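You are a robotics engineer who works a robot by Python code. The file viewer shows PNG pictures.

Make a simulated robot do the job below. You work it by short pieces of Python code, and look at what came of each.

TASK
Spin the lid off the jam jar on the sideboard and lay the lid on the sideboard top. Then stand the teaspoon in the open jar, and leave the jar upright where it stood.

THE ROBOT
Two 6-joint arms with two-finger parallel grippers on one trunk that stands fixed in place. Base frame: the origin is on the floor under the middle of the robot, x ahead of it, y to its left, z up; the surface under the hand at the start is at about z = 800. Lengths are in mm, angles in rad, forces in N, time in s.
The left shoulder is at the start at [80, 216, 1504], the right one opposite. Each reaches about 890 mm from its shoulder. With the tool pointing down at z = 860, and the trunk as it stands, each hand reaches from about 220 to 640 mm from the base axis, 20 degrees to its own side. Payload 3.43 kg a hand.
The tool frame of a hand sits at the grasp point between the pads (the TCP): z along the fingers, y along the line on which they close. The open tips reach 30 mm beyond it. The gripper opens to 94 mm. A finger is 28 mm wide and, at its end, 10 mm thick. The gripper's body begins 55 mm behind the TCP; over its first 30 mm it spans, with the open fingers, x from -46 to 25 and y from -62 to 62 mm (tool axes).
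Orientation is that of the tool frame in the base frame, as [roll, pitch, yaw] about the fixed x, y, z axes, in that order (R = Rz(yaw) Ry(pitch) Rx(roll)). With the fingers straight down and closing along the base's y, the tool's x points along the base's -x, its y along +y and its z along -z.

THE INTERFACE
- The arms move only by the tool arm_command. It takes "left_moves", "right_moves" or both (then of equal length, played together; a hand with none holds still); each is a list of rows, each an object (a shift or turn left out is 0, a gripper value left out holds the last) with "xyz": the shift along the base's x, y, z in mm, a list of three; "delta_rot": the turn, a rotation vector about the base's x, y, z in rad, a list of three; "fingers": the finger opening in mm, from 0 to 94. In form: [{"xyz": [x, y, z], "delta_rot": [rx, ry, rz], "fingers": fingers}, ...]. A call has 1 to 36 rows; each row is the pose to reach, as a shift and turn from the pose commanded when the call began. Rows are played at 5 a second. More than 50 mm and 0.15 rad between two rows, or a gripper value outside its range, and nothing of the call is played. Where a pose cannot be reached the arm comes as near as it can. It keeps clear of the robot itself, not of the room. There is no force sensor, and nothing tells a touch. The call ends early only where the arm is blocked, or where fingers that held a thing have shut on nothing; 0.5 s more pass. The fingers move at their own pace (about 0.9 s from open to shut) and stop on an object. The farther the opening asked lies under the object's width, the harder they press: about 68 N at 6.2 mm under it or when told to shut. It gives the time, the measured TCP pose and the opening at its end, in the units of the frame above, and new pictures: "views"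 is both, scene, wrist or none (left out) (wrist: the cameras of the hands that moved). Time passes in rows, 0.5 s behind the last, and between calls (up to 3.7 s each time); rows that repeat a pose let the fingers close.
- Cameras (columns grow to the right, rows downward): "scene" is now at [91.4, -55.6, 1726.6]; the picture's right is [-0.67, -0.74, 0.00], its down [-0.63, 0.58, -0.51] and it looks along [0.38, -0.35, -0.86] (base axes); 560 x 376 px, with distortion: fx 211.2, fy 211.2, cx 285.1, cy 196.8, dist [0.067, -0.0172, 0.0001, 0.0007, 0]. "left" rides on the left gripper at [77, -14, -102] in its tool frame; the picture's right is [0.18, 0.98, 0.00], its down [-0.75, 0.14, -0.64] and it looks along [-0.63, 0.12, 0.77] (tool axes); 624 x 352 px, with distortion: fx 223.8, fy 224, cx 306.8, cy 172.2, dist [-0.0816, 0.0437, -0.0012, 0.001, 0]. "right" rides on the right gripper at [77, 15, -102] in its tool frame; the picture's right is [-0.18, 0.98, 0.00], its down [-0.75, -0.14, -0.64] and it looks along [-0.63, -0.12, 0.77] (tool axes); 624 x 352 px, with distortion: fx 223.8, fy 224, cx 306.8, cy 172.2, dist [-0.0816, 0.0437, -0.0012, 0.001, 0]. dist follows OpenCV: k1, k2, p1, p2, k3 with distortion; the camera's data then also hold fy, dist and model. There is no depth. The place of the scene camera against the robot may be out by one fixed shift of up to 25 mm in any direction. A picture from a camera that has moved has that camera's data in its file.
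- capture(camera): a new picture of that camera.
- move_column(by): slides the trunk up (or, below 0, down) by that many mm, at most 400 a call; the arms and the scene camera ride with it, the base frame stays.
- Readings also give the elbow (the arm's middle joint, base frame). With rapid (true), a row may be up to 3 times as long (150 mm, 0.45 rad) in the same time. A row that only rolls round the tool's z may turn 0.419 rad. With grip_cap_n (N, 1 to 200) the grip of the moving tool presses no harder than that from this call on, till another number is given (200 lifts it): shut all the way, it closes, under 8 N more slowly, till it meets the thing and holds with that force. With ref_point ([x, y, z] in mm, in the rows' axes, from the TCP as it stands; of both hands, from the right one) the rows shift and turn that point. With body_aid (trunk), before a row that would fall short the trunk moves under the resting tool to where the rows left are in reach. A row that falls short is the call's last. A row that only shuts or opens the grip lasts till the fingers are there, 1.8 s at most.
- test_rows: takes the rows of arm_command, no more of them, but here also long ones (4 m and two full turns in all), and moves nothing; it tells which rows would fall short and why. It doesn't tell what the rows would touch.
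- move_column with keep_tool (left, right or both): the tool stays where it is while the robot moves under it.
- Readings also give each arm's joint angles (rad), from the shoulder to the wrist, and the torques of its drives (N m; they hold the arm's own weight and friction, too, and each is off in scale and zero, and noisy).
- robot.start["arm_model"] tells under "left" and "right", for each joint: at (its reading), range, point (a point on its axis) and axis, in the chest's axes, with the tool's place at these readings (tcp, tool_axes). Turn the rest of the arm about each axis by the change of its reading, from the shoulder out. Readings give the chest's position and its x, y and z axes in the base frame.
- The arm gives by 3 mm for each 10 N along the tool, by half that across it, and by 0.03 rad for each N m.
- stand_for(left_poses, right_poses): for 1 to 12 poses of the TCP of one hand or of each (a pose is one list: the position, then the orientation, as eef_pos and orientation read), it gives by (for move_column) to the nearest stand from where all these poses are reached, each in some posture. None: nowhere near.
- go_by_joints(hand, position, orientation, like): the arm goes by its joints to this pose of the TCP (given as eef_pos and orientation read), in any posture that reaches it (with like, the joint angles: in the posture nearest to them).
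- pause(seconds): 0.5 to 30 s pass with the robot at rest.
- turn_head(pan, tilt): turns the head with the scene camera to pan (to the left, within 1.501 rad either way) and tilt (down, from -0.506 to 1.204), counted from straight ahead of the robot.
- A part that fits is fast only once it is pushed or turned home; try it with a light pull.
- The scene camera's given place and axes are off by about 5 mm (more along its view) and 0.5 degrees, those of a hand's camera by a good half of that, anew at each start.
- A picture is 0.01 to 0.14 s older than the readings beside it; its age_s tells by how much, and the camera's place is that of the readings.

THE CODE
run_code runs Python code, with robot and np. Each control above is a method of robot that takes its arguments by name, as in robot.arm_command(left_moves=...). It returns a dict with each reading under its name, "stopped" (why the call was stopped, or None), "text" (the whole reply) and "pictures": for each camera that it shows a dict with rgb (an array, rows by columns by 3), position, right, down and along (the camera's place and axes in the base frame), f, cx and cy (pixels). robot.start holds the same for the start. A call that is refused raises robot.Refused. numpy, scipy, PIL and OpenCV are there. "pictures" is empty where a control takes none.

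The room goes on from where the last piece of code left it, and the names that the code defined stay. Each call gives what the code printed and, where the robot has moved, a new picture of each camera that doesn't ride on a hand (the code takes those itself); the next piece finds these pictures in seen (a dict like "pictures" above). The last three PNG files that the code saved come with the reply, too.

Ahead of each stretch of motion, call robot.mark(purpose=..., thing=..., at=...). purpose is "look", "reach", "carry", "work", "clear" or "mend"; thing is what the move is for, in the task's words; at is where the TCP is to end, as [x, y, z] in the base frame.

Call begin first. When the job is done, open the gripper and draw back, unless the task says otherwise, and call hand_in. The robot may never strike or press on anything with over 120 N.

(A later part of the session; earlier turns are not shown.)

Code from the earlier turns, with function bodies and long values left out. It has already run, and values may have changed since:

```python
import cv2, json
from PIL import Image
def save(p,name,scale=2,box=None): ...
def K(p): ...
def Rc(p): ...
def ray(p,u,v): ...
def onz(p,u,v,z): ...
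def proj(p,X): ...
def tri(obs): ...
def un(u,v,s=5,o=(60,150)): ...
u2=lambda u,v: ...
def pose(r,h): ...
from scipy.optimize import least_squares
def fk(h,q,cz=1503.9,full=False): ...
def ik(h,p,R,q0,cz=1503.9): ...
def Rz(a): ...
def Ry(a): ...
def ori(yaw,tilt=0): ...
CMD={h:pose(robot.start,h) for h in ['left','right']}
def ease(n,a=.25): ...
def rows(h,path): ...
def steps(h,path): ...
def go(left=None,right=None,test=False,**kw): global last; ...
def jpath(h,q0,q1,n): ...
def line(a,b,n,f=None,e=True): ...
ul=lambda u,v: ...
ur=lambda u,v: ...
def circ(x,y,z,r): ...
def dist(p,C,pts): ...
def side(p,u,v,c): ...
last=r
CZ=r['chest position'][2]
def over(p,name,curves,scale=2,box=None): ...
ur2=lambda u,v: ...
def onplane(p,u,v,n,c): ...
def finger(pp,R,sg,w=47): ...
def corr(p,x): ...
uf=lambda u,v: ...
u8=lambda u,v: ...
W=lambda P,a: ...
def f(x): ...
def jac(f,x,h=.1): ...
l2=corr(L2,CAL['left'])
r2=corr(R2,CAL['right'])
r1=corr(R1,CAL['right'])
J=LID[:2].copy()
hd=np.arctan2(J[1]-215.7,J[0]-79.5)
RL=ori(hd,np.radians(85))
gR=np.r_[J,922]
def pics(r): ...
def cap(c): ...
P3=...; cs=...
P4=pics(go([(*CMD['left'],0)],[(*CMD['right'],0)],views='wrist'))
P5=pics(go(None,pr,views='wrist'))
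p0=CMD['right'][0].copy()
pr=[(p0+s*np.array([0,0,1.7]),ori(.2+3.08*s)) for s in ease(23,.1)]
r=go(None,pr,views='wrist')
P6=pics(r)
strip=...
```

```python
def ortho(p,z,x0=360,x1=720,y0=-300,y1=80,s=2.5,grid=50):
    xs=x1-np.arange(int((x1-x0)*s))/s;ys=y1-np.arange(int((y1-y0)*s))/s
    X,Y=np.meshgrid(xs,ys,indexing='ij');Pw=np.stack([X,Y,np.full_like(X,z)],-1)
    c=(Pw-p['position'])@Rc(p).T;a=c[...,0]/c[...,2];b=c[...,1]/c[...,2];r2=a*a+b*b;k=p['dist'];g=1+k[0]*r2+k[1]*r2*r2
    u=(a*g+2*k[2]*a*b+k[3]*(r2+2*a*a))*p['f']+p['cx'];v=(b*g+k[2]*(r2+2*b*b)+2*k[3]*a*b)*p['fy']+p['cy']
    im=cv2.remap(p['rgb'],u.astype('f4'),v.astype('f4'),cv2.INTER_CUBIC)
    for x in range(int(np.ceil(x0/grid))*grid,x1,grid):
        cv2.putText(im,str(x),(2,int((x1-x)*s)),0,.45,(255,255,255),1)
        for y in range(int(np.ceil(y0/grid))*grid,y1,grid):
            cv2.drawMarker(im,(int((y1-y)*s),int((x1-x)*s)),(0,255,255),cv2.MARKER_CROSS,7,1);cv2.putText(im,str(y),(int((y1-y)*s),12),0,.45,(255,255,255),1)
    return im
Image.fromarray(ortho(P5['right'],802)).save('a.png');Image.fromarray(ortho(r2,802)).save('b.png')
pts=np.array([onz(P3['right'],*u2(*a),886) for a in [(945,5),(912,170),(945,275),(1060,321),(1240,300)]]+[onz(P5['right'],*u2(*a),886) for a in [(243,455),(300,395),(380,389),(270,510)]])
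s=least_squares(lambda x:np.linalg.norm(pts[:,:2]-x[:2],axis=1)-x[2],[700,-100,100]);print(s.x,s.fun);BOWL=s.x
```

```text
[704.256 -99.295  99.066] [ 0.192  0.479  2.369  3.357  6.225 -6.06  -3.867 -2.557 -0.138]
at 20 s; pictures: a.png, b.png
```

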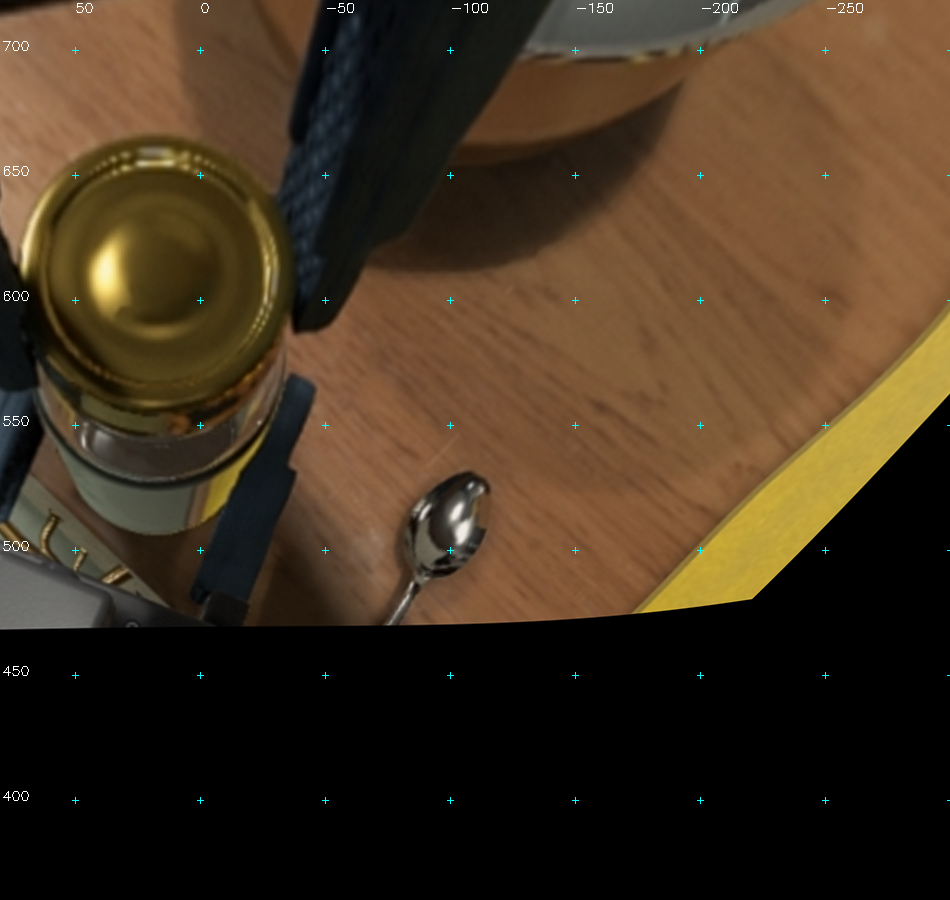

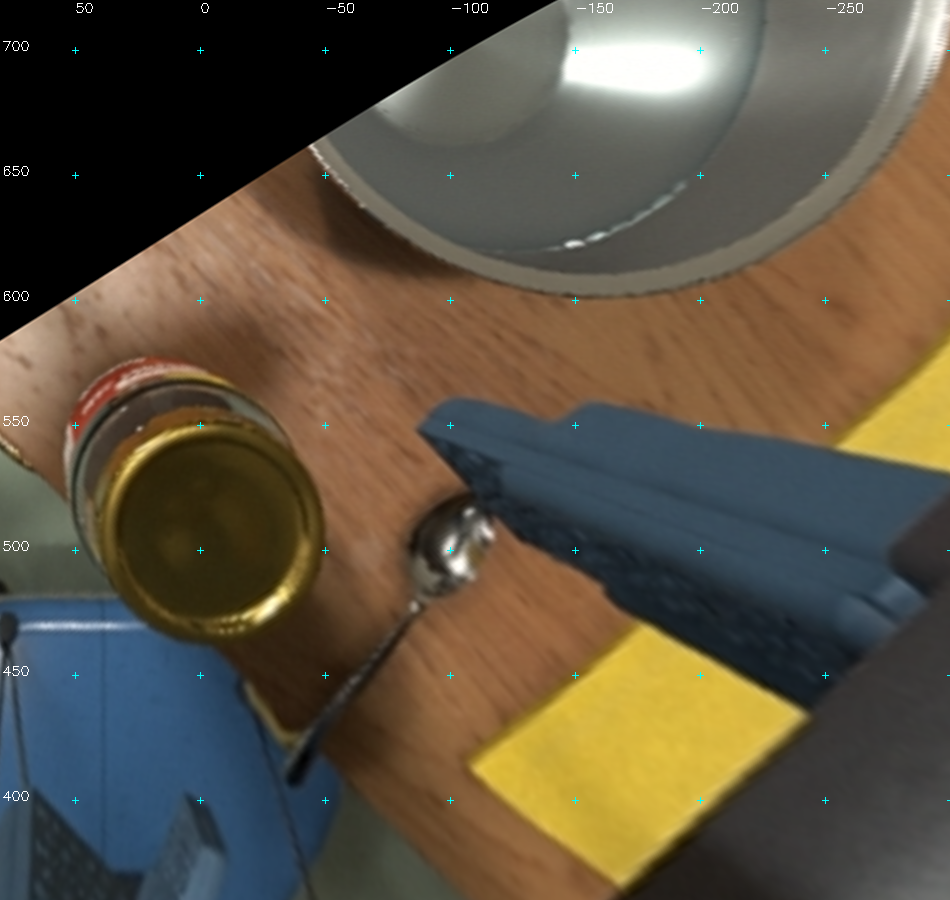

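```python
from scipy.interpolate import BSpline
def curve(ctrl,ss):
    c=np.array(ctrl,float);k=min(2,len(c)-1);n=len(c)
    t=np.r_[[0]*k,np.linspace(0,1,n-k+1),[1]*k];u=np.linspace(0,1,600);P=BSpline(t,c,k)(u)
    d=np.r_[0,np.cumsum(np.linalg.norm(np.diff(P[:,:3],axis=0),axis=1))];d/=d[-1]
    return np.array([[np.interp(s,d,P[:,i]) for i in range(c.shape[1])] for s in ss])
p0=CMD['right'][0];LP=np.array([557,-180,830.])
n=20;ss=(1-np.cos(np.pi*np.arange(1,n+1)/n))/2
C=curve([[*p0,3.28],[p0[0],p0[1],965,3.27],[545,-90,965,3.05],[LP[0],LP[1],925,2.85],[*LP,2.85]],ss)
pr=[(c[:3],ori(c[3])) for c in C];print(C,steps('right',pr))
t=robot.test_rows(right_moves=rows('right',pr))['text'];print(t)
if 'every row' in t:
    robot.mark(purpose='carry',thing='lid of the jam jar',at=LP.tolist())
    P8=pics(go(None,pr,views='wrist'));over(P8['right'],'r.png',[])
```

```text
[[ 541.006   16.89   933.068    3.279]
 [ 541.031   16.213  938.583    3.276]
 [ 541.152   12.989  947.065    3.267]
 [ 541.471    4.449  955.972    3.247]
 [ 541.999   -9.682  962.069    3.216]
 [ 542.667  -27.558  964.739    3.179]
 [ 543.474  -47.846  964.772    3.137]
 [ 544.681  -69.742  962.97     3.091]
 [ 546.385  -92.493  959.016    3.043]
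 [ 548.605 -115.261  952.674    2.993]
 [ 551.291 -137.181  943.973    2.945]
 [ 553.685 -155.137  929.79     2.905]
 [ 555.223 -166.67   911.193    2.88 ]
 [ 556.11  -173.326  892.049    2.865]
 [ 556.595 -176.96   874.317    2.857]
 [ 556.841 -178.806  858.96     2.853]
 [ 556.951 -179.633  846.542    2.851]
 [ 556.991 -179.929  837.43     2.85 ]
 [ 556.999 -179.996  831.869    2.85 ]
 [ 557.    -180.     830.       2.85 ]] (np.float64(23.738735017723158), 0.04919462242430359)
every row is in reach
t: 24.1
left_eef_pos: [534.6, 20.0, 840.0]
left_orientation: [3.131, 1.484, 2.727]
left_grip_width: 71.6
left_joint angles: [-0.405, 0.035, 0.0, 0.932, 0.003, 0.518, -0.003]
left_joint torques: [-0.58, 10.93, -0.93, 4.36, -0.13, 0.96, 0.15]
left_elbow: [128.8, 195.3, 1070.0]
right_eef_pos: [556.2, -180.7, 830.6]
right_orientation: [-3.141, -0.004, -0.289]
right_grip_width: 59.1
right_joint angles: [-0.077, 0.37, 0.0, 1.098, -0.002, -1.464, -2.775]
right_joint torques: [0.93, 13.21, 3.13, 6.07, 0.1, -0.19, -0.01]
right_elbow: [248.7, -199.8, 1102.9]
right joints allow a turn about the tool's z of: [5.76, -0.175]
trunk travel left (down, up): [-761.0, 79.0]
chest position: [-0.0, 0.1, 1429.8]
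chest axes: [[1.0, 0.0, -0.0001], [0.0, 1.0, 0.0], [0.0001, 0.0, 1.0]]
head pan, tilt: [-0.74, 1.03]
at 24 s; pictures: scene, r.png
```

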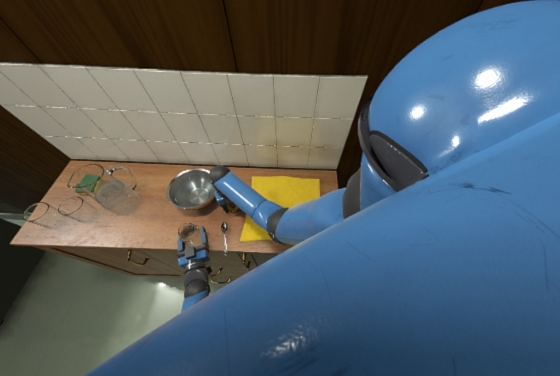

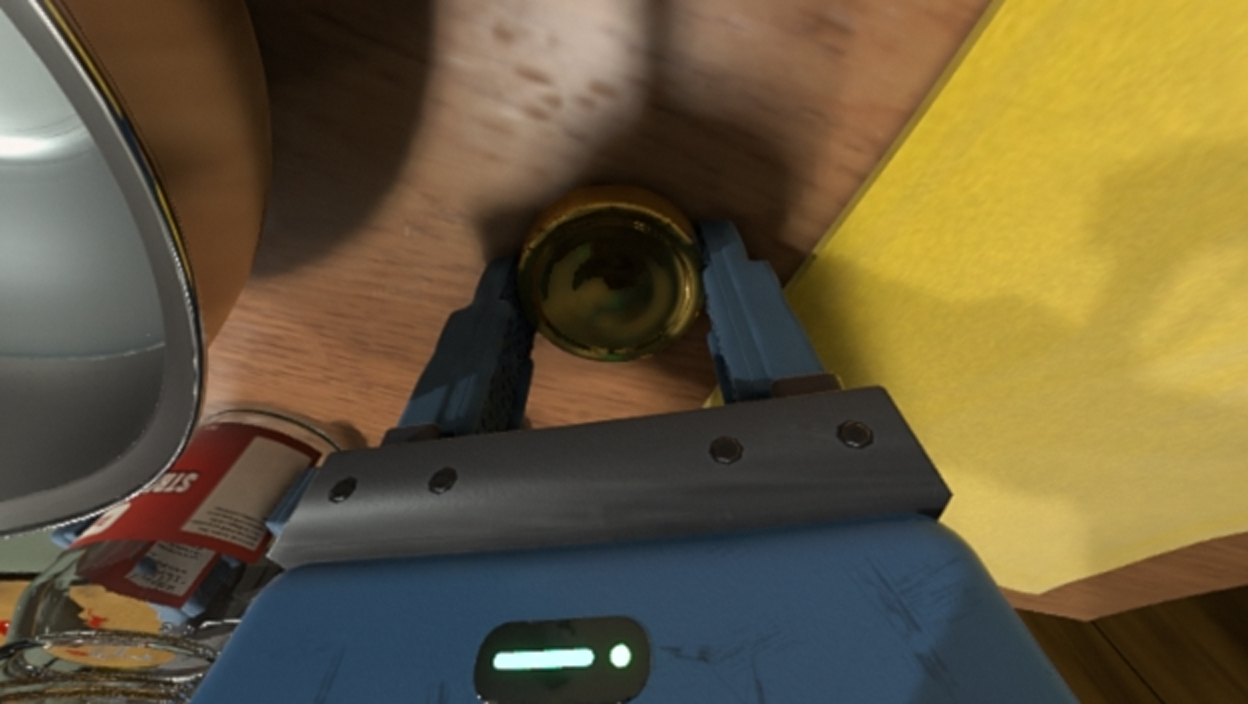

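```python
print('end',tri([(r2,*ur2(467,805)),(r1,*ur(210,925))]),[onz(r2,*ur2(467,805),z) for z in (800,805)])
print('neck',tri([(r2,*ur2(738,715)),(P5['right'],*u2(370,53))]))
print('tip',tri([(r1,*ur(782,712)),(P5['right'],*u2(358,156))]))
E=onz(r2,*ur2(467,805),802);T=tri([(r1,*ur(782,712)),(P5['right'],*u2(358,156))])[0]
sh=np.arctan2(*(T-E)[1::-1]);sd=np.array([np.cos(sh),np.sin(sh),0]);sn=np.array([-sd[1],sd[0],0]);print(sh,np.linalg.norm(T-E))
for a in [(110,2),(300,10),(400,5),(520,70),(755,210),(985,158),(690,40)]:
    X=onplane(l2,*un(*a,10,(105,0)),sn,sn@E);print(a,(X-E)@sd,X[2])
qr=last['right_joint angles']
for al in (35,45,55):
    R=ori(sh+np.pi,-np.radians(al));p=E+10*sd-R@[-8,0,23]
    q,e=ik('right',p,R,qr,CZ);print(al,q,e,fk('right',q,CZ,True)[2][3],fk('right',q,CZ,True)[2][5])
    for hh in (2.0,1.7,1.4):
        R2_=ori(hh,np.radians(90-al))
        for z in (1055,940):
            print('    ',hh,z,*ik('right',np.r_[J,z]-R2_@[-8,0,23],R2_,[-.2,.5,0,1.2,.6,-1.6,-1.5],CZ))
```

```text
end (array([412.962, -33.637, 810.211]), [np.float64(1.1460437382823072), np.float64(1.1460437382823436)]) [array([405.506, -35.999, 800.   ]), array([408.923, -34.332, 805.   ])]
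neck (array([486.696, -81.262, 815.488]), [np.float64(0.24528875701694489), np.float64(0.24528875701697633)])
tip (array([ 526.077, -102.452,  819.492]), [np.float64(3.498112689436832), np.float64(3.4981126894367733)])
-0.5128161737378775 137.91561801215795
(110, 2) -1.9131769788270299 802.1038675061261
(300, 10) 14.928747660563563 801.4355213139737
(400, 5) 26.127347650751577 800.6493986304779
(520, 70) 40.29820047366787 803.1201095235276
(755, 210) 79.70125079274773 811.1218108693611
(985, 158) 151.9014392031576 808.1219037684558
(690, 40) 70.22529531967504 800.6017805237844
35 [-0.804 -0.056  0.     1.513 -0.608 -1.332 -1.715] 6.878920405220407e-13 [  91.282 -203.546 1066.13 ] [307.286  20.666 993.335]
     2.0 1055 [-0.109  0.57   0.     1.224  0.997 -1.959 -1.565] 2.0639516792810114e-13
     2.0 940 [-0.109  0.609  0.     0.792  0.907 -1.73  -1.896] 3.268583412662039e-13
     1.7 1055 [-0.089  0.402  0.     1.499  0.995 -1.79  -1.318] 2.27590158729439e-13
     1.7 940 [-0.089  0.389  0.     1.157  0.959 -1.59  -1.613] 2.3395507444139583e-13
     1.4 1055 [-0.103  0.249  0.     1.727  0.909 -1.594 -1.086] 5.357662676579665e-13
     1.4 940 [-0.103  0.212  0.     1.414  0.933 -1.38  -1.365] 3.193690044499749e-13
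45 [-0.899 -0.055  0.     1.432 -0.804 -1.322 -1.544] 5.948829248303406e-13 [  90.295 -202.247 1066.145] [279.978  36.043 968.85 ]
     2.0 1055 [-0.152  0.563  0.     1.335  0.842 -1.994 -1.522] 6.824588250743018e-10
     2.0 940 [-0.152  0.55   0.     0.996  0.763 -1.748 -1.787] 6.128313350727706e-13
     1.7 1055 [-0.139  0.424  0.     1.566  0.829 -1.857 -1.259] 1.301282991650273e-13
     1.7 940 [-0.139  0.379  0.     1.272  0.787 -1.621 -1.507] 2.307424556839844e-13
     1.4 1055 [-0.157  0.296  0.     1.763  0.742 -1.702 -1.003] 3.293296655843546e-13
     1.4 940 [-0.157  0.232  0.     1.485  0.74  -1.449 -1.233] 5.217861566809235e-13
55 [-0.981 -0.033  0.     1.31  -0.994 -1.343 -1.369] 4.2510935279078245e-13 [  93.683 -194.647 1066.618] [256.79   49.099 939.294]
     2.0 1055 [-0.204  0.553  0.     1.426  0.679 -2.007 -1.501] 6.077710789378472
     2.0 940 [-0.205  0.514  0.     1.139  0.607 -1.767 -1.707] 2.7342408270970877e-13
     1.7 1055 [-0.199  0.452  0.     1.609  0.657 -1.929 -1.221] 1.4013551371022511e-11
     1.7 940 [-0.199  0.383  0.     1.349  0.612 -1.663 -1.421] 1.6667524525760286e-11
     1.4 1055 [-0.219  0.351  0.     1.771  0.579 -1.816 -0.948] 3.733530170815152e-13
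     1.4 940 [-0.219  0.266  0.     1.521  0.56  -1.534 -1.129] 2.1275239182474204e-13
at 24 s; pictures: none, as the robot has not moved
```

```python
E=np.array([409,-34,802.]);sh=-.575;sd=np.array([np.cos(sh),np.sin(sh),0]);sn=np.array([-sd[1],sd[0],0])
RS=ori(sh+np.pi,-np.pi/4);gS=E+10*sd-RS@[-8,0,23];preS=gS-28*RS[:,2]+[0,0,8]
n=20;ss=ease(n,.3);p0=CMD['right'][0]
C=curve([[*p0,2.85,0],[p0[0],p0[1],885,2.85,0],[440,-80,895,2.65,-.6],[*preS,sh+np.pi,-np.pi/4]],ss)
pr=[(c[:3],ori(c[3],c[4]),72 if i<7 else 34) for i,c in enumerate(C)]
p0=CMD['left'][0];PARK=np.array([440,185,865.])
Cl=curve([[*p0,hd],[*(p0-125*RL[:,2]),hd],[*PARK,-.72]],np.r_[ease(14,.3),[1]*6])
Cl=curve([[*p0,hd],[*(p0-50*RL[:,2]),hd],[*(p0-115*RL[:,2]),hd],[*PARK,-.72]],np.r_[ease(15,.3),[1]*5])
pl=[(c[:3],ori(c[3],np.radians(85)),94) for c in Cl]
ql,qr=last['left_joint angles'],last['right_joint angles']
def skel(h,q):
    p,R,pts=fk(h,q,CZ,True);t=np.linspace(0,1,12)[:,None];c=[p+30*R[:,2],pts[5],pts[3]]
    return np.vstack([a+t*(b-a) for a,b in zip(c,c[1:])])
dm=[]
for a,b in zip(pl,pr):
    ql,e1=ik('left',a[0],a[1],ql,CZ);qr,e2=ik('right',b[0],b[1],qr,CZ)
    dm.append(np.linalg.norm(skel('left',ql)[:,None]-skel('right',qr),axis=2).min())
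    fj=min(np.linalg.norm(finger(a[0],a[1],sg)[:,:2]-J,axis=1).min() for sg in (-1,1))
    print(a[0],b[0],round(dm[-1]),round(fj),ql)
t=robot.test_rows(left_moves=rows('left',pl),right_moves=rows('right',pr))['text'];print(t,steps('left',pl),steps('right',pr))
```

```text
[529.661  22.515 840.128] [ 556.92  -179.932  833.99 ] 191 47 [-0.405  0.021  0.     0.947  0.     0.515 -0.   ]
[521.296  26.105 840.924] [ 556.38  -179.47   840.794] 194 47 [-0.405 -0.009  0.     0.985  0.     0.507 -0.   ]
[509.084  31.345 842.087] [ 554.61  -177.957  850.192] 198 47 [-0.405 -0.05   0.     1.036  0.     0.497 -0.   ]
[493.026  38.236 843.615] [ 550.36  -174.325  861.384] 203 52 [-0.405 -0.103  0.     1.097  0.     0.489 -0.   ]
[475.719  45.664 845.263] [ 542.35  -167.479  872.525] 206 62 [-0.405 -0.157  0.     1.156  0.     0.485 -0.   ]
[458.412  53.094 846.911] [ 531.114 -157.876  881.047] 207 76 [-0.405 -0.209  0.     1.208  0.     0.484 -0.   ]
[446.021  66.665 849.178] [ 518.743 -147.302  886.257] 210 87 [-0.344 -0.255  0.     1.254 -0.176  0.49   0.148]
[440.449  84.5   851.743] [ 505.929 -136.349  889.128] 215 95 [-0.218 -0.282  0.     1.285 -0.501  0.533  0.419]
[437.931 103.054 854.285] [ 492.978 -125.244  890.365] 219 104 [-0.072 -0.292  0.     1.303 -0.806  0.625  0.661]
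[437.037 121.77  856.785] [ 480.158 -113.92   890.369] 224 114 [ 0.076 -0.287  0.     1.309 -1.04   0.751  0.831]
[437.165 140.513 859.249] [ 467.574 -102.396  889.167] 228 125 [ 0.212 -0.269  0.     1.305 -1.211  0.887  0.942]
[437.924 157.89  861.509] [455.291 -90.736 886.767] 231 136 [ 0.324 -0.242  0.     1.293 -1.329  1.012  1.008]
[438.817 171.09  863.213] [443.367 -79.001 883.204] 231 146 [ 0.398 -0.216  0.     1.278 -1.4    1.102  1.043]
[439.559 180.123 864.375] [431.847 -67.25  878.532] 228 152 [ 0.443 -0.196  0.     1.265 -1.441  1.161  1.061]
[440. 185. 865.] [420.766 -55.536 872.822] 222 156 [ 0.466 -0.184  0.     1.257 -1.461  1.191  1.069]
[440. 185. 865.] [411.184 -45.062 866.861] 213 156 [ 0.466 -0.184  0.     1.257 -1.461  1.191  1.069]
[440. 185. 865.] [403.655 -36.596 861.472] 207 156 [ 0.466 -0.184  0.     1.257 -1.461  1.191  1.069]
[440. 185. 865.] [398.01  -30.103 857.005] 202 156 [ 0.466 -0.184  0.     1.257 -1.461  1.191  1.069]
[440. 185. 865.] [394.114 -25.548 853.701] 199 156 [ 0.466 -0.184  0.     1.257 -1.461  1.191  1.069]
[440. 185. 865.] [391.876 -22.903 851.719] 198 156 [ 0.466 -0.184  0.     1.257 -1.461  1.191  1.069]
every row is in reach (np.float64(18.90624822976886), 0.04769229291613555) (np.float64(17.106192047282416), 0.06987473759997648)
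at 24 s; pictures: scene
```

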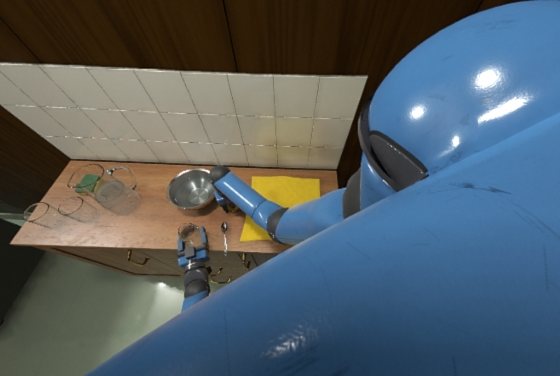

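```python
robot.mark(purpose='clear',thing='lid and jam jar',at=LP.tolist())
r=go([(*CMD['left'],94)],[(*CMD['right'],72)])
if r['left_grip_width']>88 and r['right_grip_width']>68:
    robot.mark(purpose='reach',thing='teaspoon',at=gS.tolist())
    P9=pics(go(pl,pr,views='wrist'))
    over(P9['left'],'l.png',[circ(*J,903,27)[::30],circ(*J,800,36)[::30]]);over(P9['right'],'r.png',[E+np.arange(0,140,10)[:,None]*sd])
```

```text
t: 24.9
left_eef_pos: [534.6, 20.0, 839.7]
left_orientation: [3.131, 1.484, 2.727]
left_grip_width: 94.0
left_joint angles: [-0.405, 0.037, 0.0, 0.93, 0.003, 0.518, -0.003]
left_joint torques: [-0.5, 10.42, -0.8, 4.52, 0.02, 0.86, 0.04]
left_elbow: [128.8, 195.3, 1070.0]
right_eef_pos: [555.9, -180.7, 830.5]
right_orientation: [-3.141, -0.004, -0.288]
right_grip_width: 72.3
right_joint angles: [-0.077, 0.37, 0.0, 1.098, -0.002, -1.464, -2.777]
right_joint torques: [1.51, 14.66, 2.8, 6.61, 0.03, 0.08, 0.04]
right_elbow: [248.7, -199.8, 1102.9]
left joints allow a turn about the tool's z of: [2.967, -2.967]
right joints allow a turn about the tool's z of: [5.76, -0.175]
trunk travel left (down, up): [-761.0, 79.0]
chest position: [-0.0, -0.0, 1429.7]
chest axes: [[1.0, 0.0, 0.0], [0.0, 1.0, 0.0], [0.0, 0.0, 1.0]]
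head pan, tilt: [-0.74, 1.03]
t: 29.4
left_eef_pos: [441.3, 186.0, 865.6]
left_orientation: [3.134, 1.487, 2.411]
left_grip_width: 94.0
left_joint angles: [0.473, -0.185, 0.0, 1.262, -1.463, 1.199, 1.072]
left_joint torques: [-0.34, 5.81, -0.6, 4.37, 1.3, 0.29, 0.08]
left_elbow: [51.7, 202.3, 1069.0]
right_eef_pos: [391.1, -23.4, 852.2]
right_orientation: [-3.137, -0.785, -0.577]
right_grip_width: 34.1
right_joint angles: [-0.96, -0.052, 0.0, 1.52, -0.789, -1.468, -1.524]
right_joint torques: [1.75, 7.75, 2.96, 6.73, -0.74, -0.23, -0.01]
right_elbow: [88.1, -199.3, 1066.8]
left joints allow a turn about the tool's z of: [4.014, -1.92]
right joints allow a turn about the tool's z of: [4.538, -1.396]
trunk travel left (down, up): [-761.0, 79.0]
chest position: [-0.0, 0.1, 1429.8]
chest axes: [[1.0, 0.0, -0.0001], [0.0, 1.0, 0.0], [0.0001, 0.0, 1.0]]
head pan, tilt: [-0.74, 1.03]
at 29 s; pictures: scene, l.png, r.png
```

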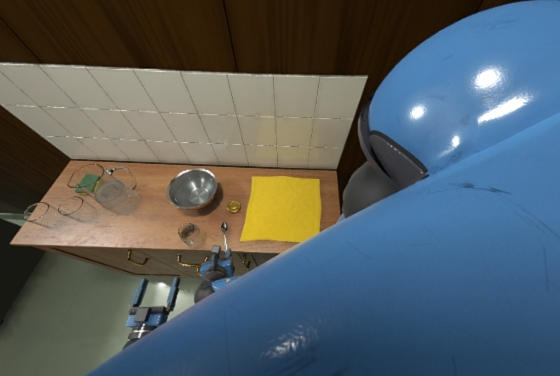

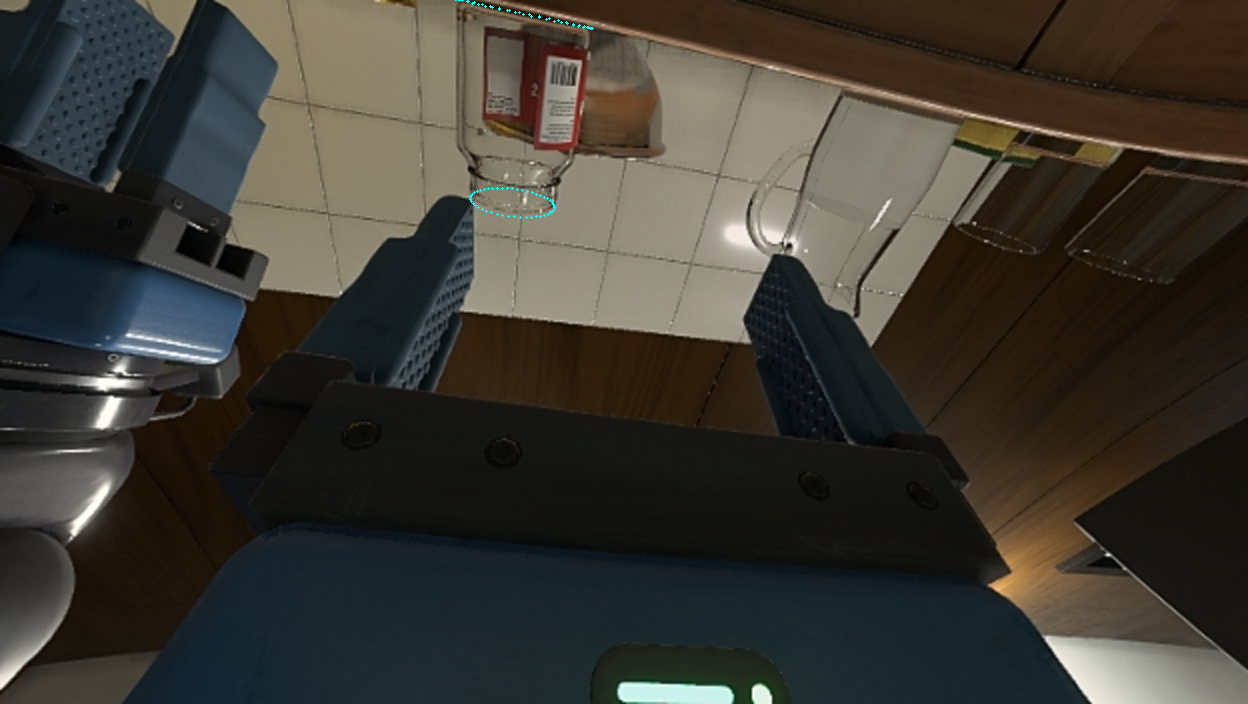

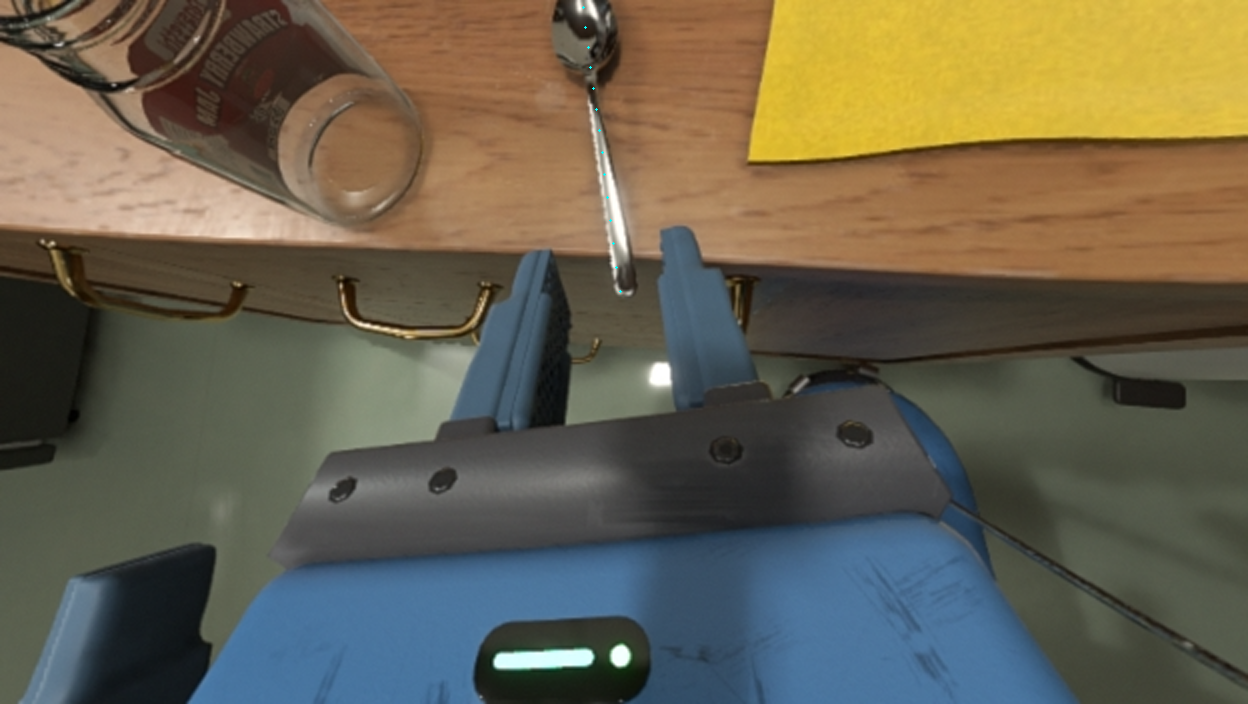

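```python
R9=P9['right']
Image.fromarray(ortho(R9,803,380,540,-140,20,6,20)).save('a.png')
print('end',tri([(r2,*ur2(467,805)),(R9,*u2(626,296))]),onz(R9,*u2(626,296),803))
print('neck',tri([(r2,*ur2(738,715)),(P5['right'],*u2(370,53)),(R9,*u2(590,72))]))
print('cloth',tri([(r2,*ur2(661,882)),(R9,*u2(749,161))]))
for z in (797,800,803): print('edge',[(lambda X:round(X[0]-X[1],1))(onz(R9,*u2(*a),z)) for a in [(200,241),(450,251),(590,257),(760,265),(1000,275)]],[(lambda X:round(X[0]-X[1],1))(onz(r2,*ur2(*a),z)) for a in [(295,0),(365,275),(525,815),(560,940)]])
```

```text
end (array([406.04 , -35.142, 800.969]), [np.float64(0.5448171589619761), np.float64(0.5448171589618854)]) [405.418 -34.541 803.   ]
neck (array([485.768, -83.463, 811.229]), [np.float64(0.8916375396601939), np.float64(1.439997312980425), np.float64(0.794016109941785)])
cloth (array([ 414.417, -107.442,  802.779]), [np.float64(0.13271007418921296), np.float64(0.132710074189235)])
edge [np.float64(464.4), np.float64(464.1), np.float64(463.8), np.float64(463.9), np.float64(465.5)] [np.float64(468.1), np.float64(465.0), np.float64(465.5), np.float64(464.6)]
edge [np.float64(463.2), np.float64(462.9), np.float64(462.6), np.float64(462.8), np.float64(464.3)] [np.float64(468.9), np.float64(465.8), np.float64(466.3), np.float64(465.4)]
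edge [np.float64(462.1), np.float64(461.8), np.float64(461.5), np.float64(461.6), np.float64(463.1)] [np.float64(469.7), np.float64(466.6), np.float64(467.1), np.float64(466.2)]
at 29 s; pictures: a.png
```

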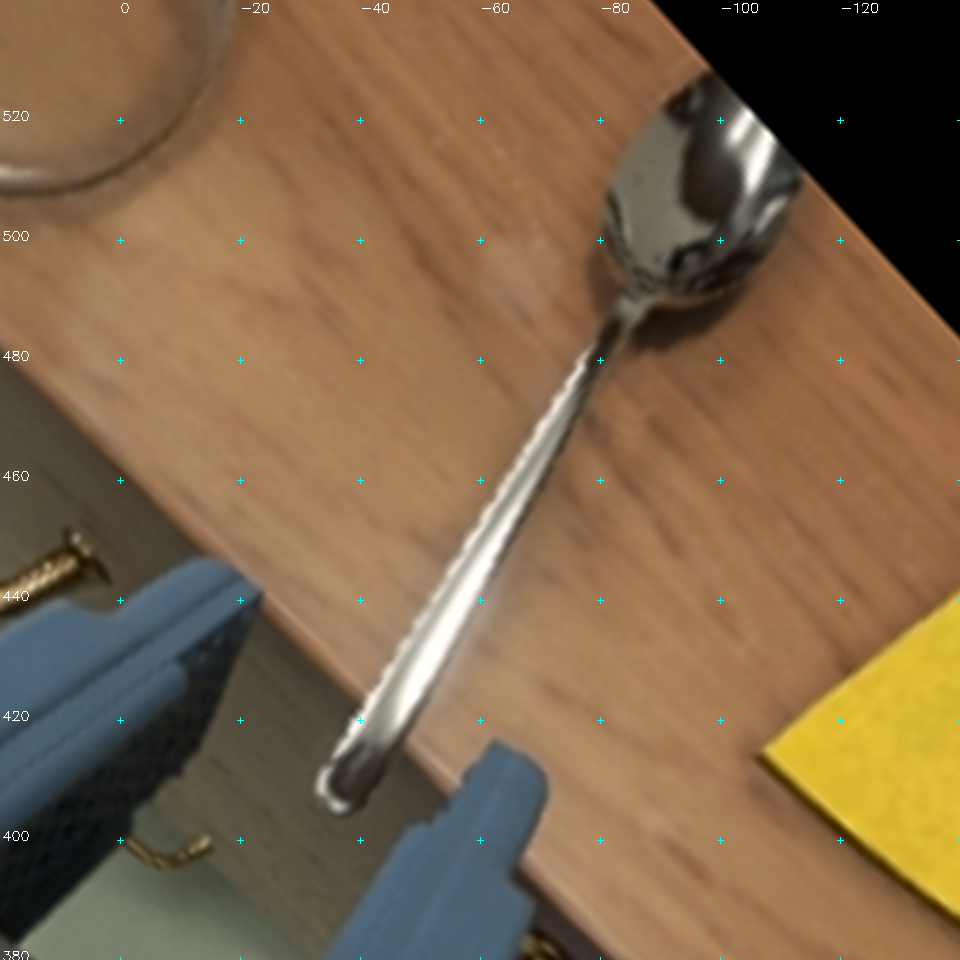

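```python
E=np.array([405.8,-35.4,801.5]);sh=-.542;sd=np.array([np.cos(sh),np.sin(sh),0]);sn=np.array([-sd[1],sd[0],0])
RS=ori(sh+np.pi,-np.pi/4);corner=E+4.5*sd;corner[2]=794
gS=corner-RS@[-14,0,30];print(gS)
robot.mark(purpose='reach',thing='teaspoon',at=gS.tolist())
P10=pics(go(None,line(CMD['right'],(gS,RS),7,22),views='wrist'))
pp,R=pose(last,'right');w=last['right_grip_width']/2
over(P10['right'],'r.png',[E+np.arange(0,140,10)[:,None]*sd,finger(pp,R,1,w),finger(pp,R,-1,w)],7,(240,70,380,210))
```

```text
[399.963 -31.885 825.113]
t: 31.2
left_eef_pos: [441.3, 186.0, 865.6]
left_orientation: [3.134, 1.487, 2.411]
left_grip_width: 94.0
left_joint angles: [0.473, -0.185, 0.0, 1.262, -1.463, 1.199, 1.072]
left_joint torques: [-0.31, 5.31, -0.8, 4.33, 1.28, 0.23, 0.09]
left_elbow: [51.7, 202.3, 1069.0]
right_eef_pos: [400.0, -31.2, 824.4]
right_orientation: [3.14, -0.784, -0.541]
right_grip_width: 22.3
right_joint angles: [-0.925, -0.047, 0.0, 1.428, -0.801, -1.363, -1.51]
right_joint torques: [2.32, 6.78, 3.02, 7.09, -0.74, -0.06, -0.04]
right_elbow: [92.8, -199.5, 1065.7]
right joints allow a turn about the tool's z of: [4.363, -1.396]
trunk travel left (down, up): [-761.0, 79.0]
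chest position: [-0.0, 0.1, 1429.7]
chest axes: [[1.0, 0.0, 0.0], [0.0, 1.0, 0.0], [0.0, 0.0, 1.0]]
head pan, tilt: [-0.74, 1.03]
at 31 s; pictures: scene, r.png
```

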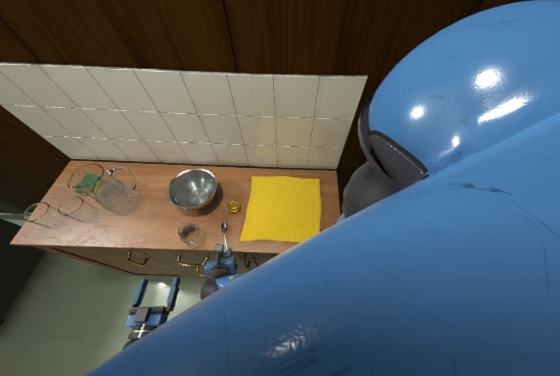

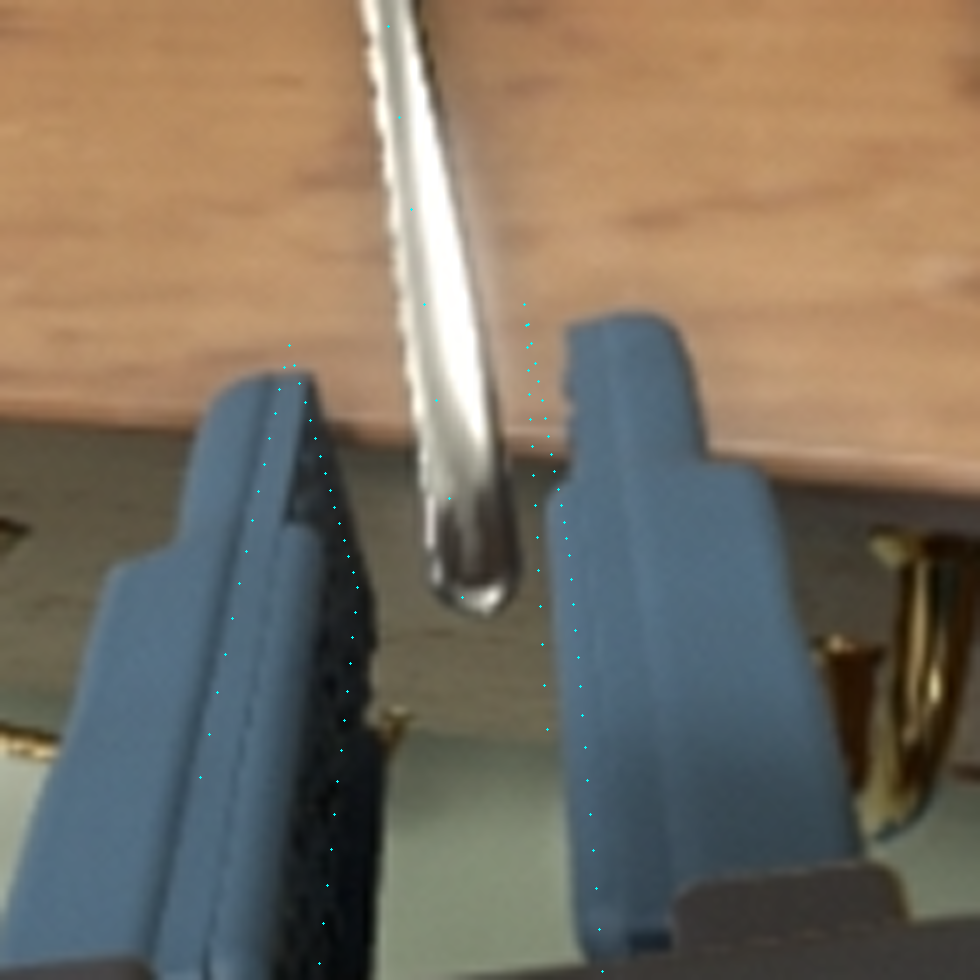

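```python
robot.mark(purpose='reach',thing='teaspoon',at=gS.tolist())
P11=pics(go(None,[(*CMD['right'],0)],views='wrist',grip_cap_n=35))
strip([P10['right'],P11['right']],'r.png',(240,0,380,210),5)
```

```text
t: 32.6
left_eef_pos: [441.4, 186.0, 865.6]
left_orientation: [3.132, 1.487, 2.409]
left_grip_width: 94.0
left_joint angles: [0.473, -0.185, 0.0, 1.262, -1.463, 1.199, 1.072]
left_joint torques: [-0.04, 5.13, -1.1, 4.36, 1.3, 0.23, 0.07]
left_elbow: [51.7, 202.3, 1069.0]
right_eef_pos: [399.8, -31.5, 824.8]
right_orientation: [3.14, -0.785, -0.541]
right_grip_width: 8.1
right_joint angles: [-0.925, -0.049, 0.0, 1.431, -0.801, -1.365, -1.51]
right_joint torques: [1.49, 6.84, 3.04, 6.78, -0.62, -0.11, -0.06]
right_elbow: [92.8, -199.5, 1065.7]
right joints allow a turn about the tool's z of: [4.363, -1.396]
trunk travel left (down, up): [-761.0, 79.0]
chest position: [-0.0, 0.1, 1429.8]
chest axes: [[1.0, 0.0, -0.0001], [0.0, 1.0, 0.0], [0.0001, 0.0, 1.0]]
head pan, tilt: [-0.74, 1.03]
at 33 s; pictures: scene, r.png
```

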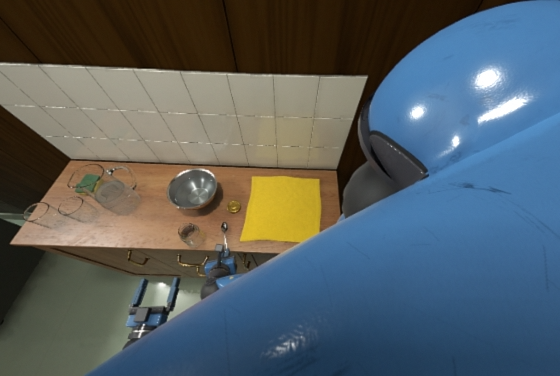

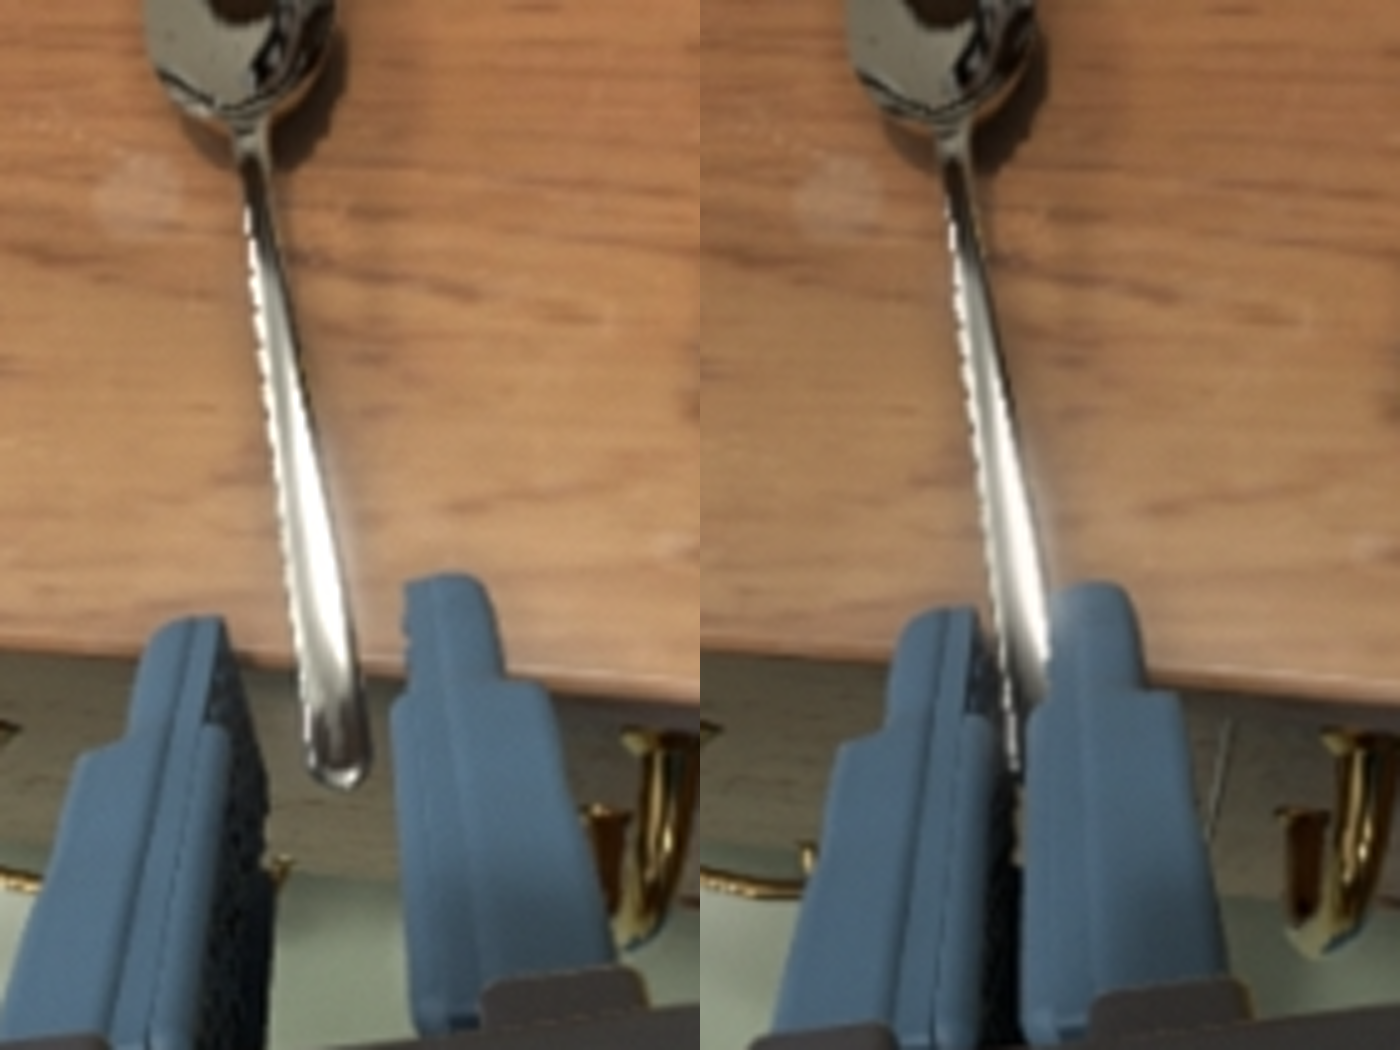

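```python
robot.mark(purpose='carry',thing='teaspoon',at=[541,0,960])
p0=CMD['right'][0]
C=curve([p0,p0+[0,0,25],p0+[0,0,50]+15*sd],ease(6))
P12=pics(go(None,[(c,RS) for c in C],views='wrist'));P12['left']=cap('left')
strip([P11['right'],P12['right']],'r.png',(240,0,380,210),4);over(P12['left'],'l.png',[],5,(0,0,300,150))
```

```text
t: 34.2
left_eef_pos: [441.4, 186.1, 865.6]
left_orientation: [3.135, 1.489, 2.413]
left_grip_width: 94.0
left_joint angles: [0.473, -0.185, 0.0, 1.262, -1.463, 1.199, 1.072]
left_joint torques: [-0.08, 5.17, -0.78, 4.53, 1.32, 0.22, 0.03]
left_elbow: [51.7, 202.3, 1069.0]
right_eef_pos: [412.6, -37.3, 874.8]
right_orientation: [3.14, -0.782, -0.54]
right_grip_width: 8.1
right_joint angles: [-0.876, -0.073, 0.0, 1.618, -0.778, -1.445, -1.662]
right_joint torques: [1.45, 7.96, 3.01, 6.86, -0.93, -0.1, 0.01]
right_elbow: [86.9, -207.0, 1064.1]
right joints allow a turn about the tool's z of: [4.538, -1.222]
trunk travel left (down, up): [-761.0, 79.0]
chest position: [0.1, 0.2, 1429.7]
chest axes: [[1.0, 0.0, -0.0002], [0.0, 1.0, -0.0001], [0.0002, 0.0001, 1.0]]
head pan, tilt: [-0.74, 1.03]
at 34 s; pictures: scene, r.png, l.png
```

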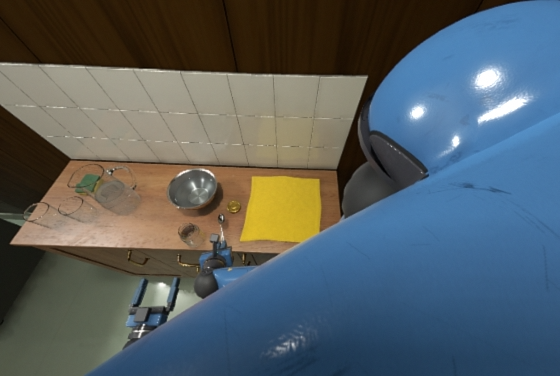

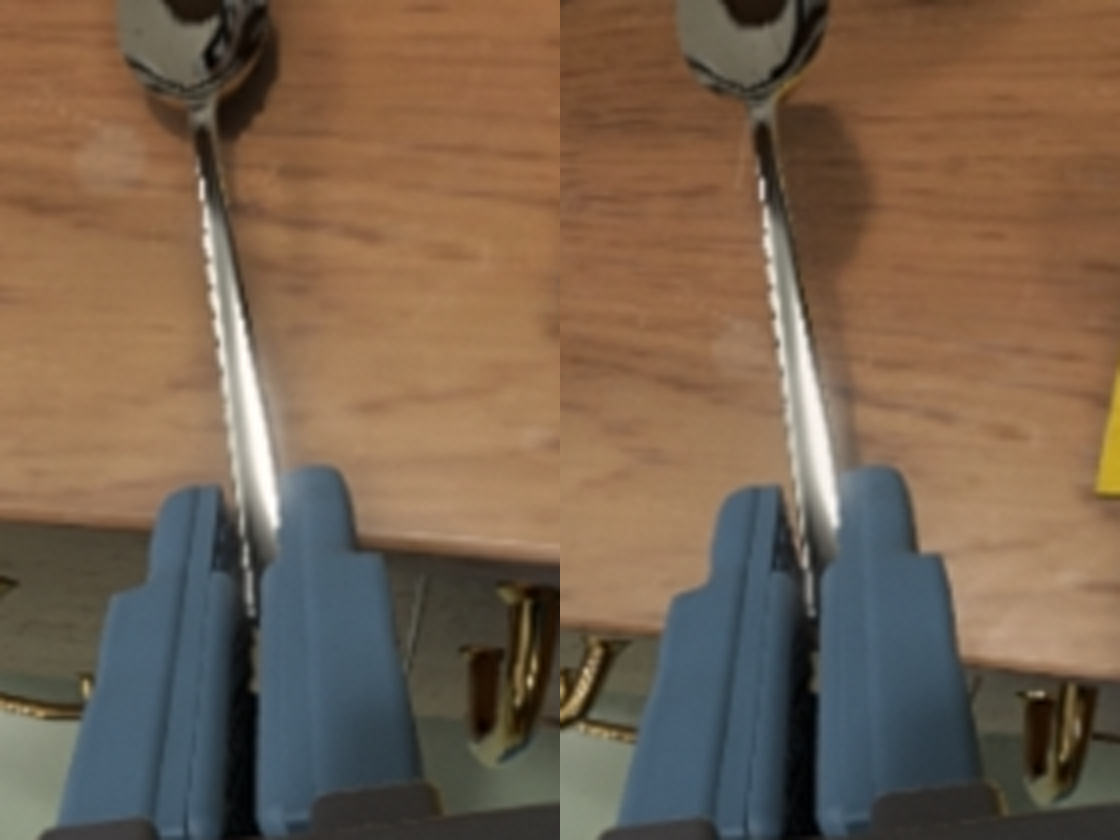

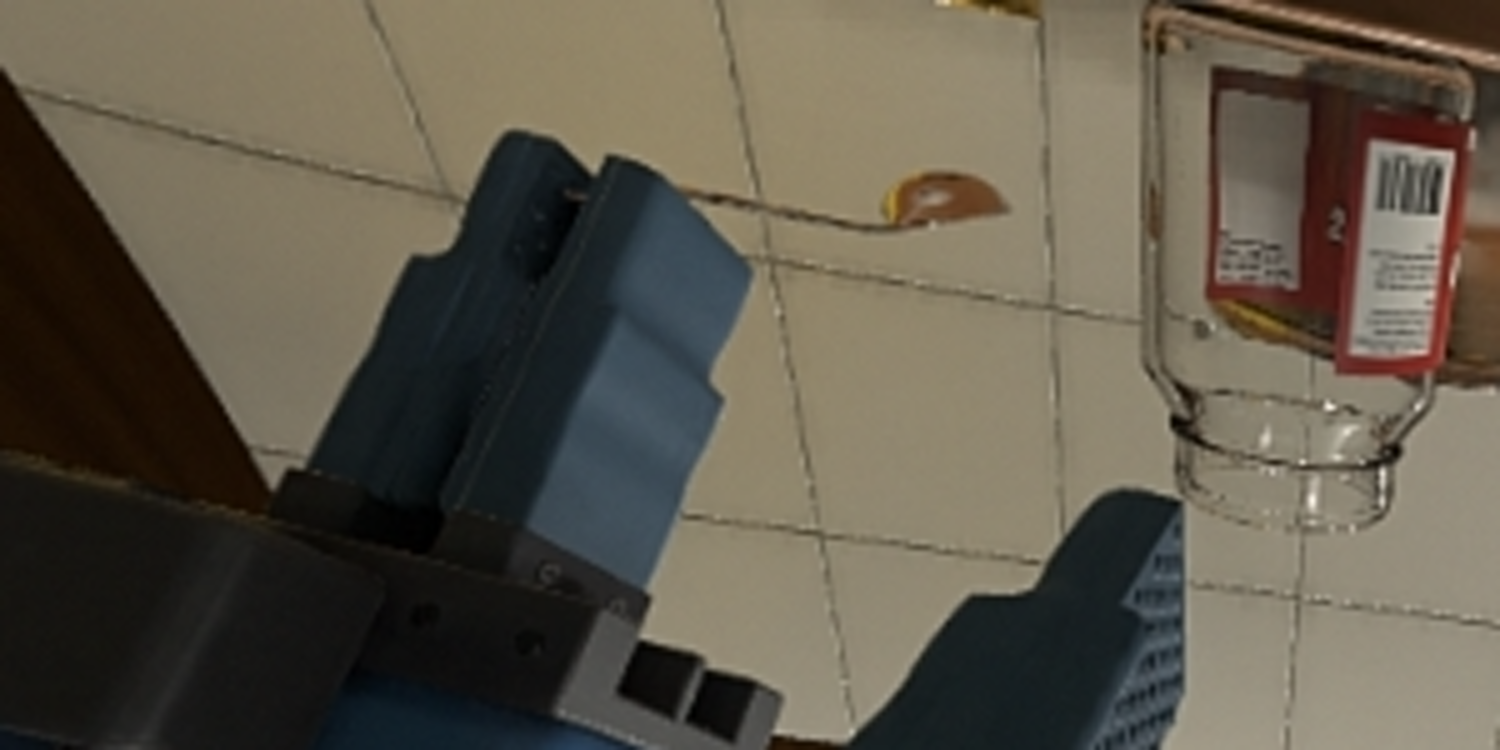

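```python
pp,R=pose(last,'right');L12=P12['left']
toT=lambda uv:R.T@(onplane(L12,*un(*uv,5,(0,0)),R[:,1],R[:,1]@pp)-pp)
sp=lambda s,z:RS.T@(np.r_[(E+s*sd)[:2],z]-gS)
print('seen',toT((1010,208)),toT((560,193)),'model',sp(140,809),sp(0,801.5))
print('tip',(onz(P5['right'],*u2(358,156),809)-E)@sd,(onz(r1,*ur(782,712),809)-E)@sd)
TIP=sp(140,809);BC=sp(118,805)
HH=1.55;RI=ori(HH,np.radians(33));hv=np.array([np.cos(HH),np.sin(HH),0])
tipH=np.r_[J,920]-3*hv;pH=tipH-RI@TIP
n=20;ss=ease(n,.3);tip0=CMD['right'][0]+RS@TIP
T_=curve([tip0,tip0+[0,5,65],tipH+[0,-45,22],tipH],ss)
pr=[];q=last['right_joint angles'];ok=True
for s,tp in zip(ss,T_):
    Rk=ori(sh+np.pi+s*(HH-sh-np.pi),np.radians(-45+78*s));pr.append((tp-Rk@TIP,Rk))
    q,e=ik('right',*pr[-1],q,CZ);ok&=e<.5;print(tp,pr[-1][0],q[5].round(2))
t=robot.test_rows(right_moves=rows('right',pr))['text'];print(t,steps('right',pr))
if ok and 'every row' in t:
    robot.mark(purpose='carry',thing='teaspoon',at=pH.tolist())
    P13=pics(go(None,pr,views='wrist'));P13['left']=cap('left')
    PR=pose(last,'right');mk=[circ(*J,903,27)[::30],np.array([W(PR,TIP),W(PR,BC)])]
    over(P13['right'],'r.png',mk);over(P13['left'],'l.png',mk,5,(170,0,350,200))
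```

```text
seen [ 93.654   0.    117.964] [-15.833   0.     21.116] model [ 92.42   -0.    115.206] [-11.879  -0.     21.515]
tip 141.42162633972853 139.39995527507676
[ 538.586 -115.133  861.683] [414.316 -37.631 880.769] -1.47
[ 538.59  -114.668  866.275] [417.068 -34.279 890.439] -1.52
[ 538.603 -113.814  872.758] [421.329 -29.667 904.064] -1.58
[ 538.634 -112.322  881.087] [427.425 -23.94  921.521] -1.66
[ 538.698 -109.778  891.152] [435.69  -17.256 942.561] -1.76
[ 538.813 -105.802  901.976] [445.706 -10.163 965.207] -1.86
[ 538.985 -100.299  912.102] [456.372  -3.204 986.679] -1.94
[539.227 -92.97  920.983] [ 467.441    3.852 1006.342] -2.01
[539.543 -83.776 927.899] [ 478.649   11.019 1023.396] -2.01
[539.917 -73.154 932.318] [ 489.714   17.876 1037.233] -2.01
[540.303 -61.851 934.573] [ 500.326   23.73  1048.114] -2.01
[540.634 -50.364 935.557] [ 510.168   28.183 1056.867] -2.01
[540.905 -38.835 935.324] [ 519.002   31.223 1063.488] -2.01
[541.116 -27.385 933.943] [ 526.618   32.899 1067.994] -2.01
[541.271 -16.108 931.516] [ 532.837   33.312 1070.442] -2.01
[541.365  -6.162 928.536] [ 537.119   32.735 1070.954] -1.97
[541.413   1.778 925.614] [ 539.628   31.704 1070.235] -1.93
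[541.434   7.807 923.083] [ 540.94    30.627 1069.004] -1.89
[541.441  12.006 921.166] [ 541.533   29.746 1067.792] -1.86
[541.442  14.433 920.   ] [ 541.749   29.193 1066.955] -1.84
right hand would fall short: row 9, 10, 11, 12, 13, 14, 15, 16 (row 9: joint 5 at its end (1 is at the shoulder); short by 22.0 mm and 0.105 rad; another posture of the arm reaches the last pose; with body_aid the robot looks for a place from which the rows are in reach) (np.float64(25.758530503561936), 0.10971008781346687)
at 34 s; pictures: scene
```

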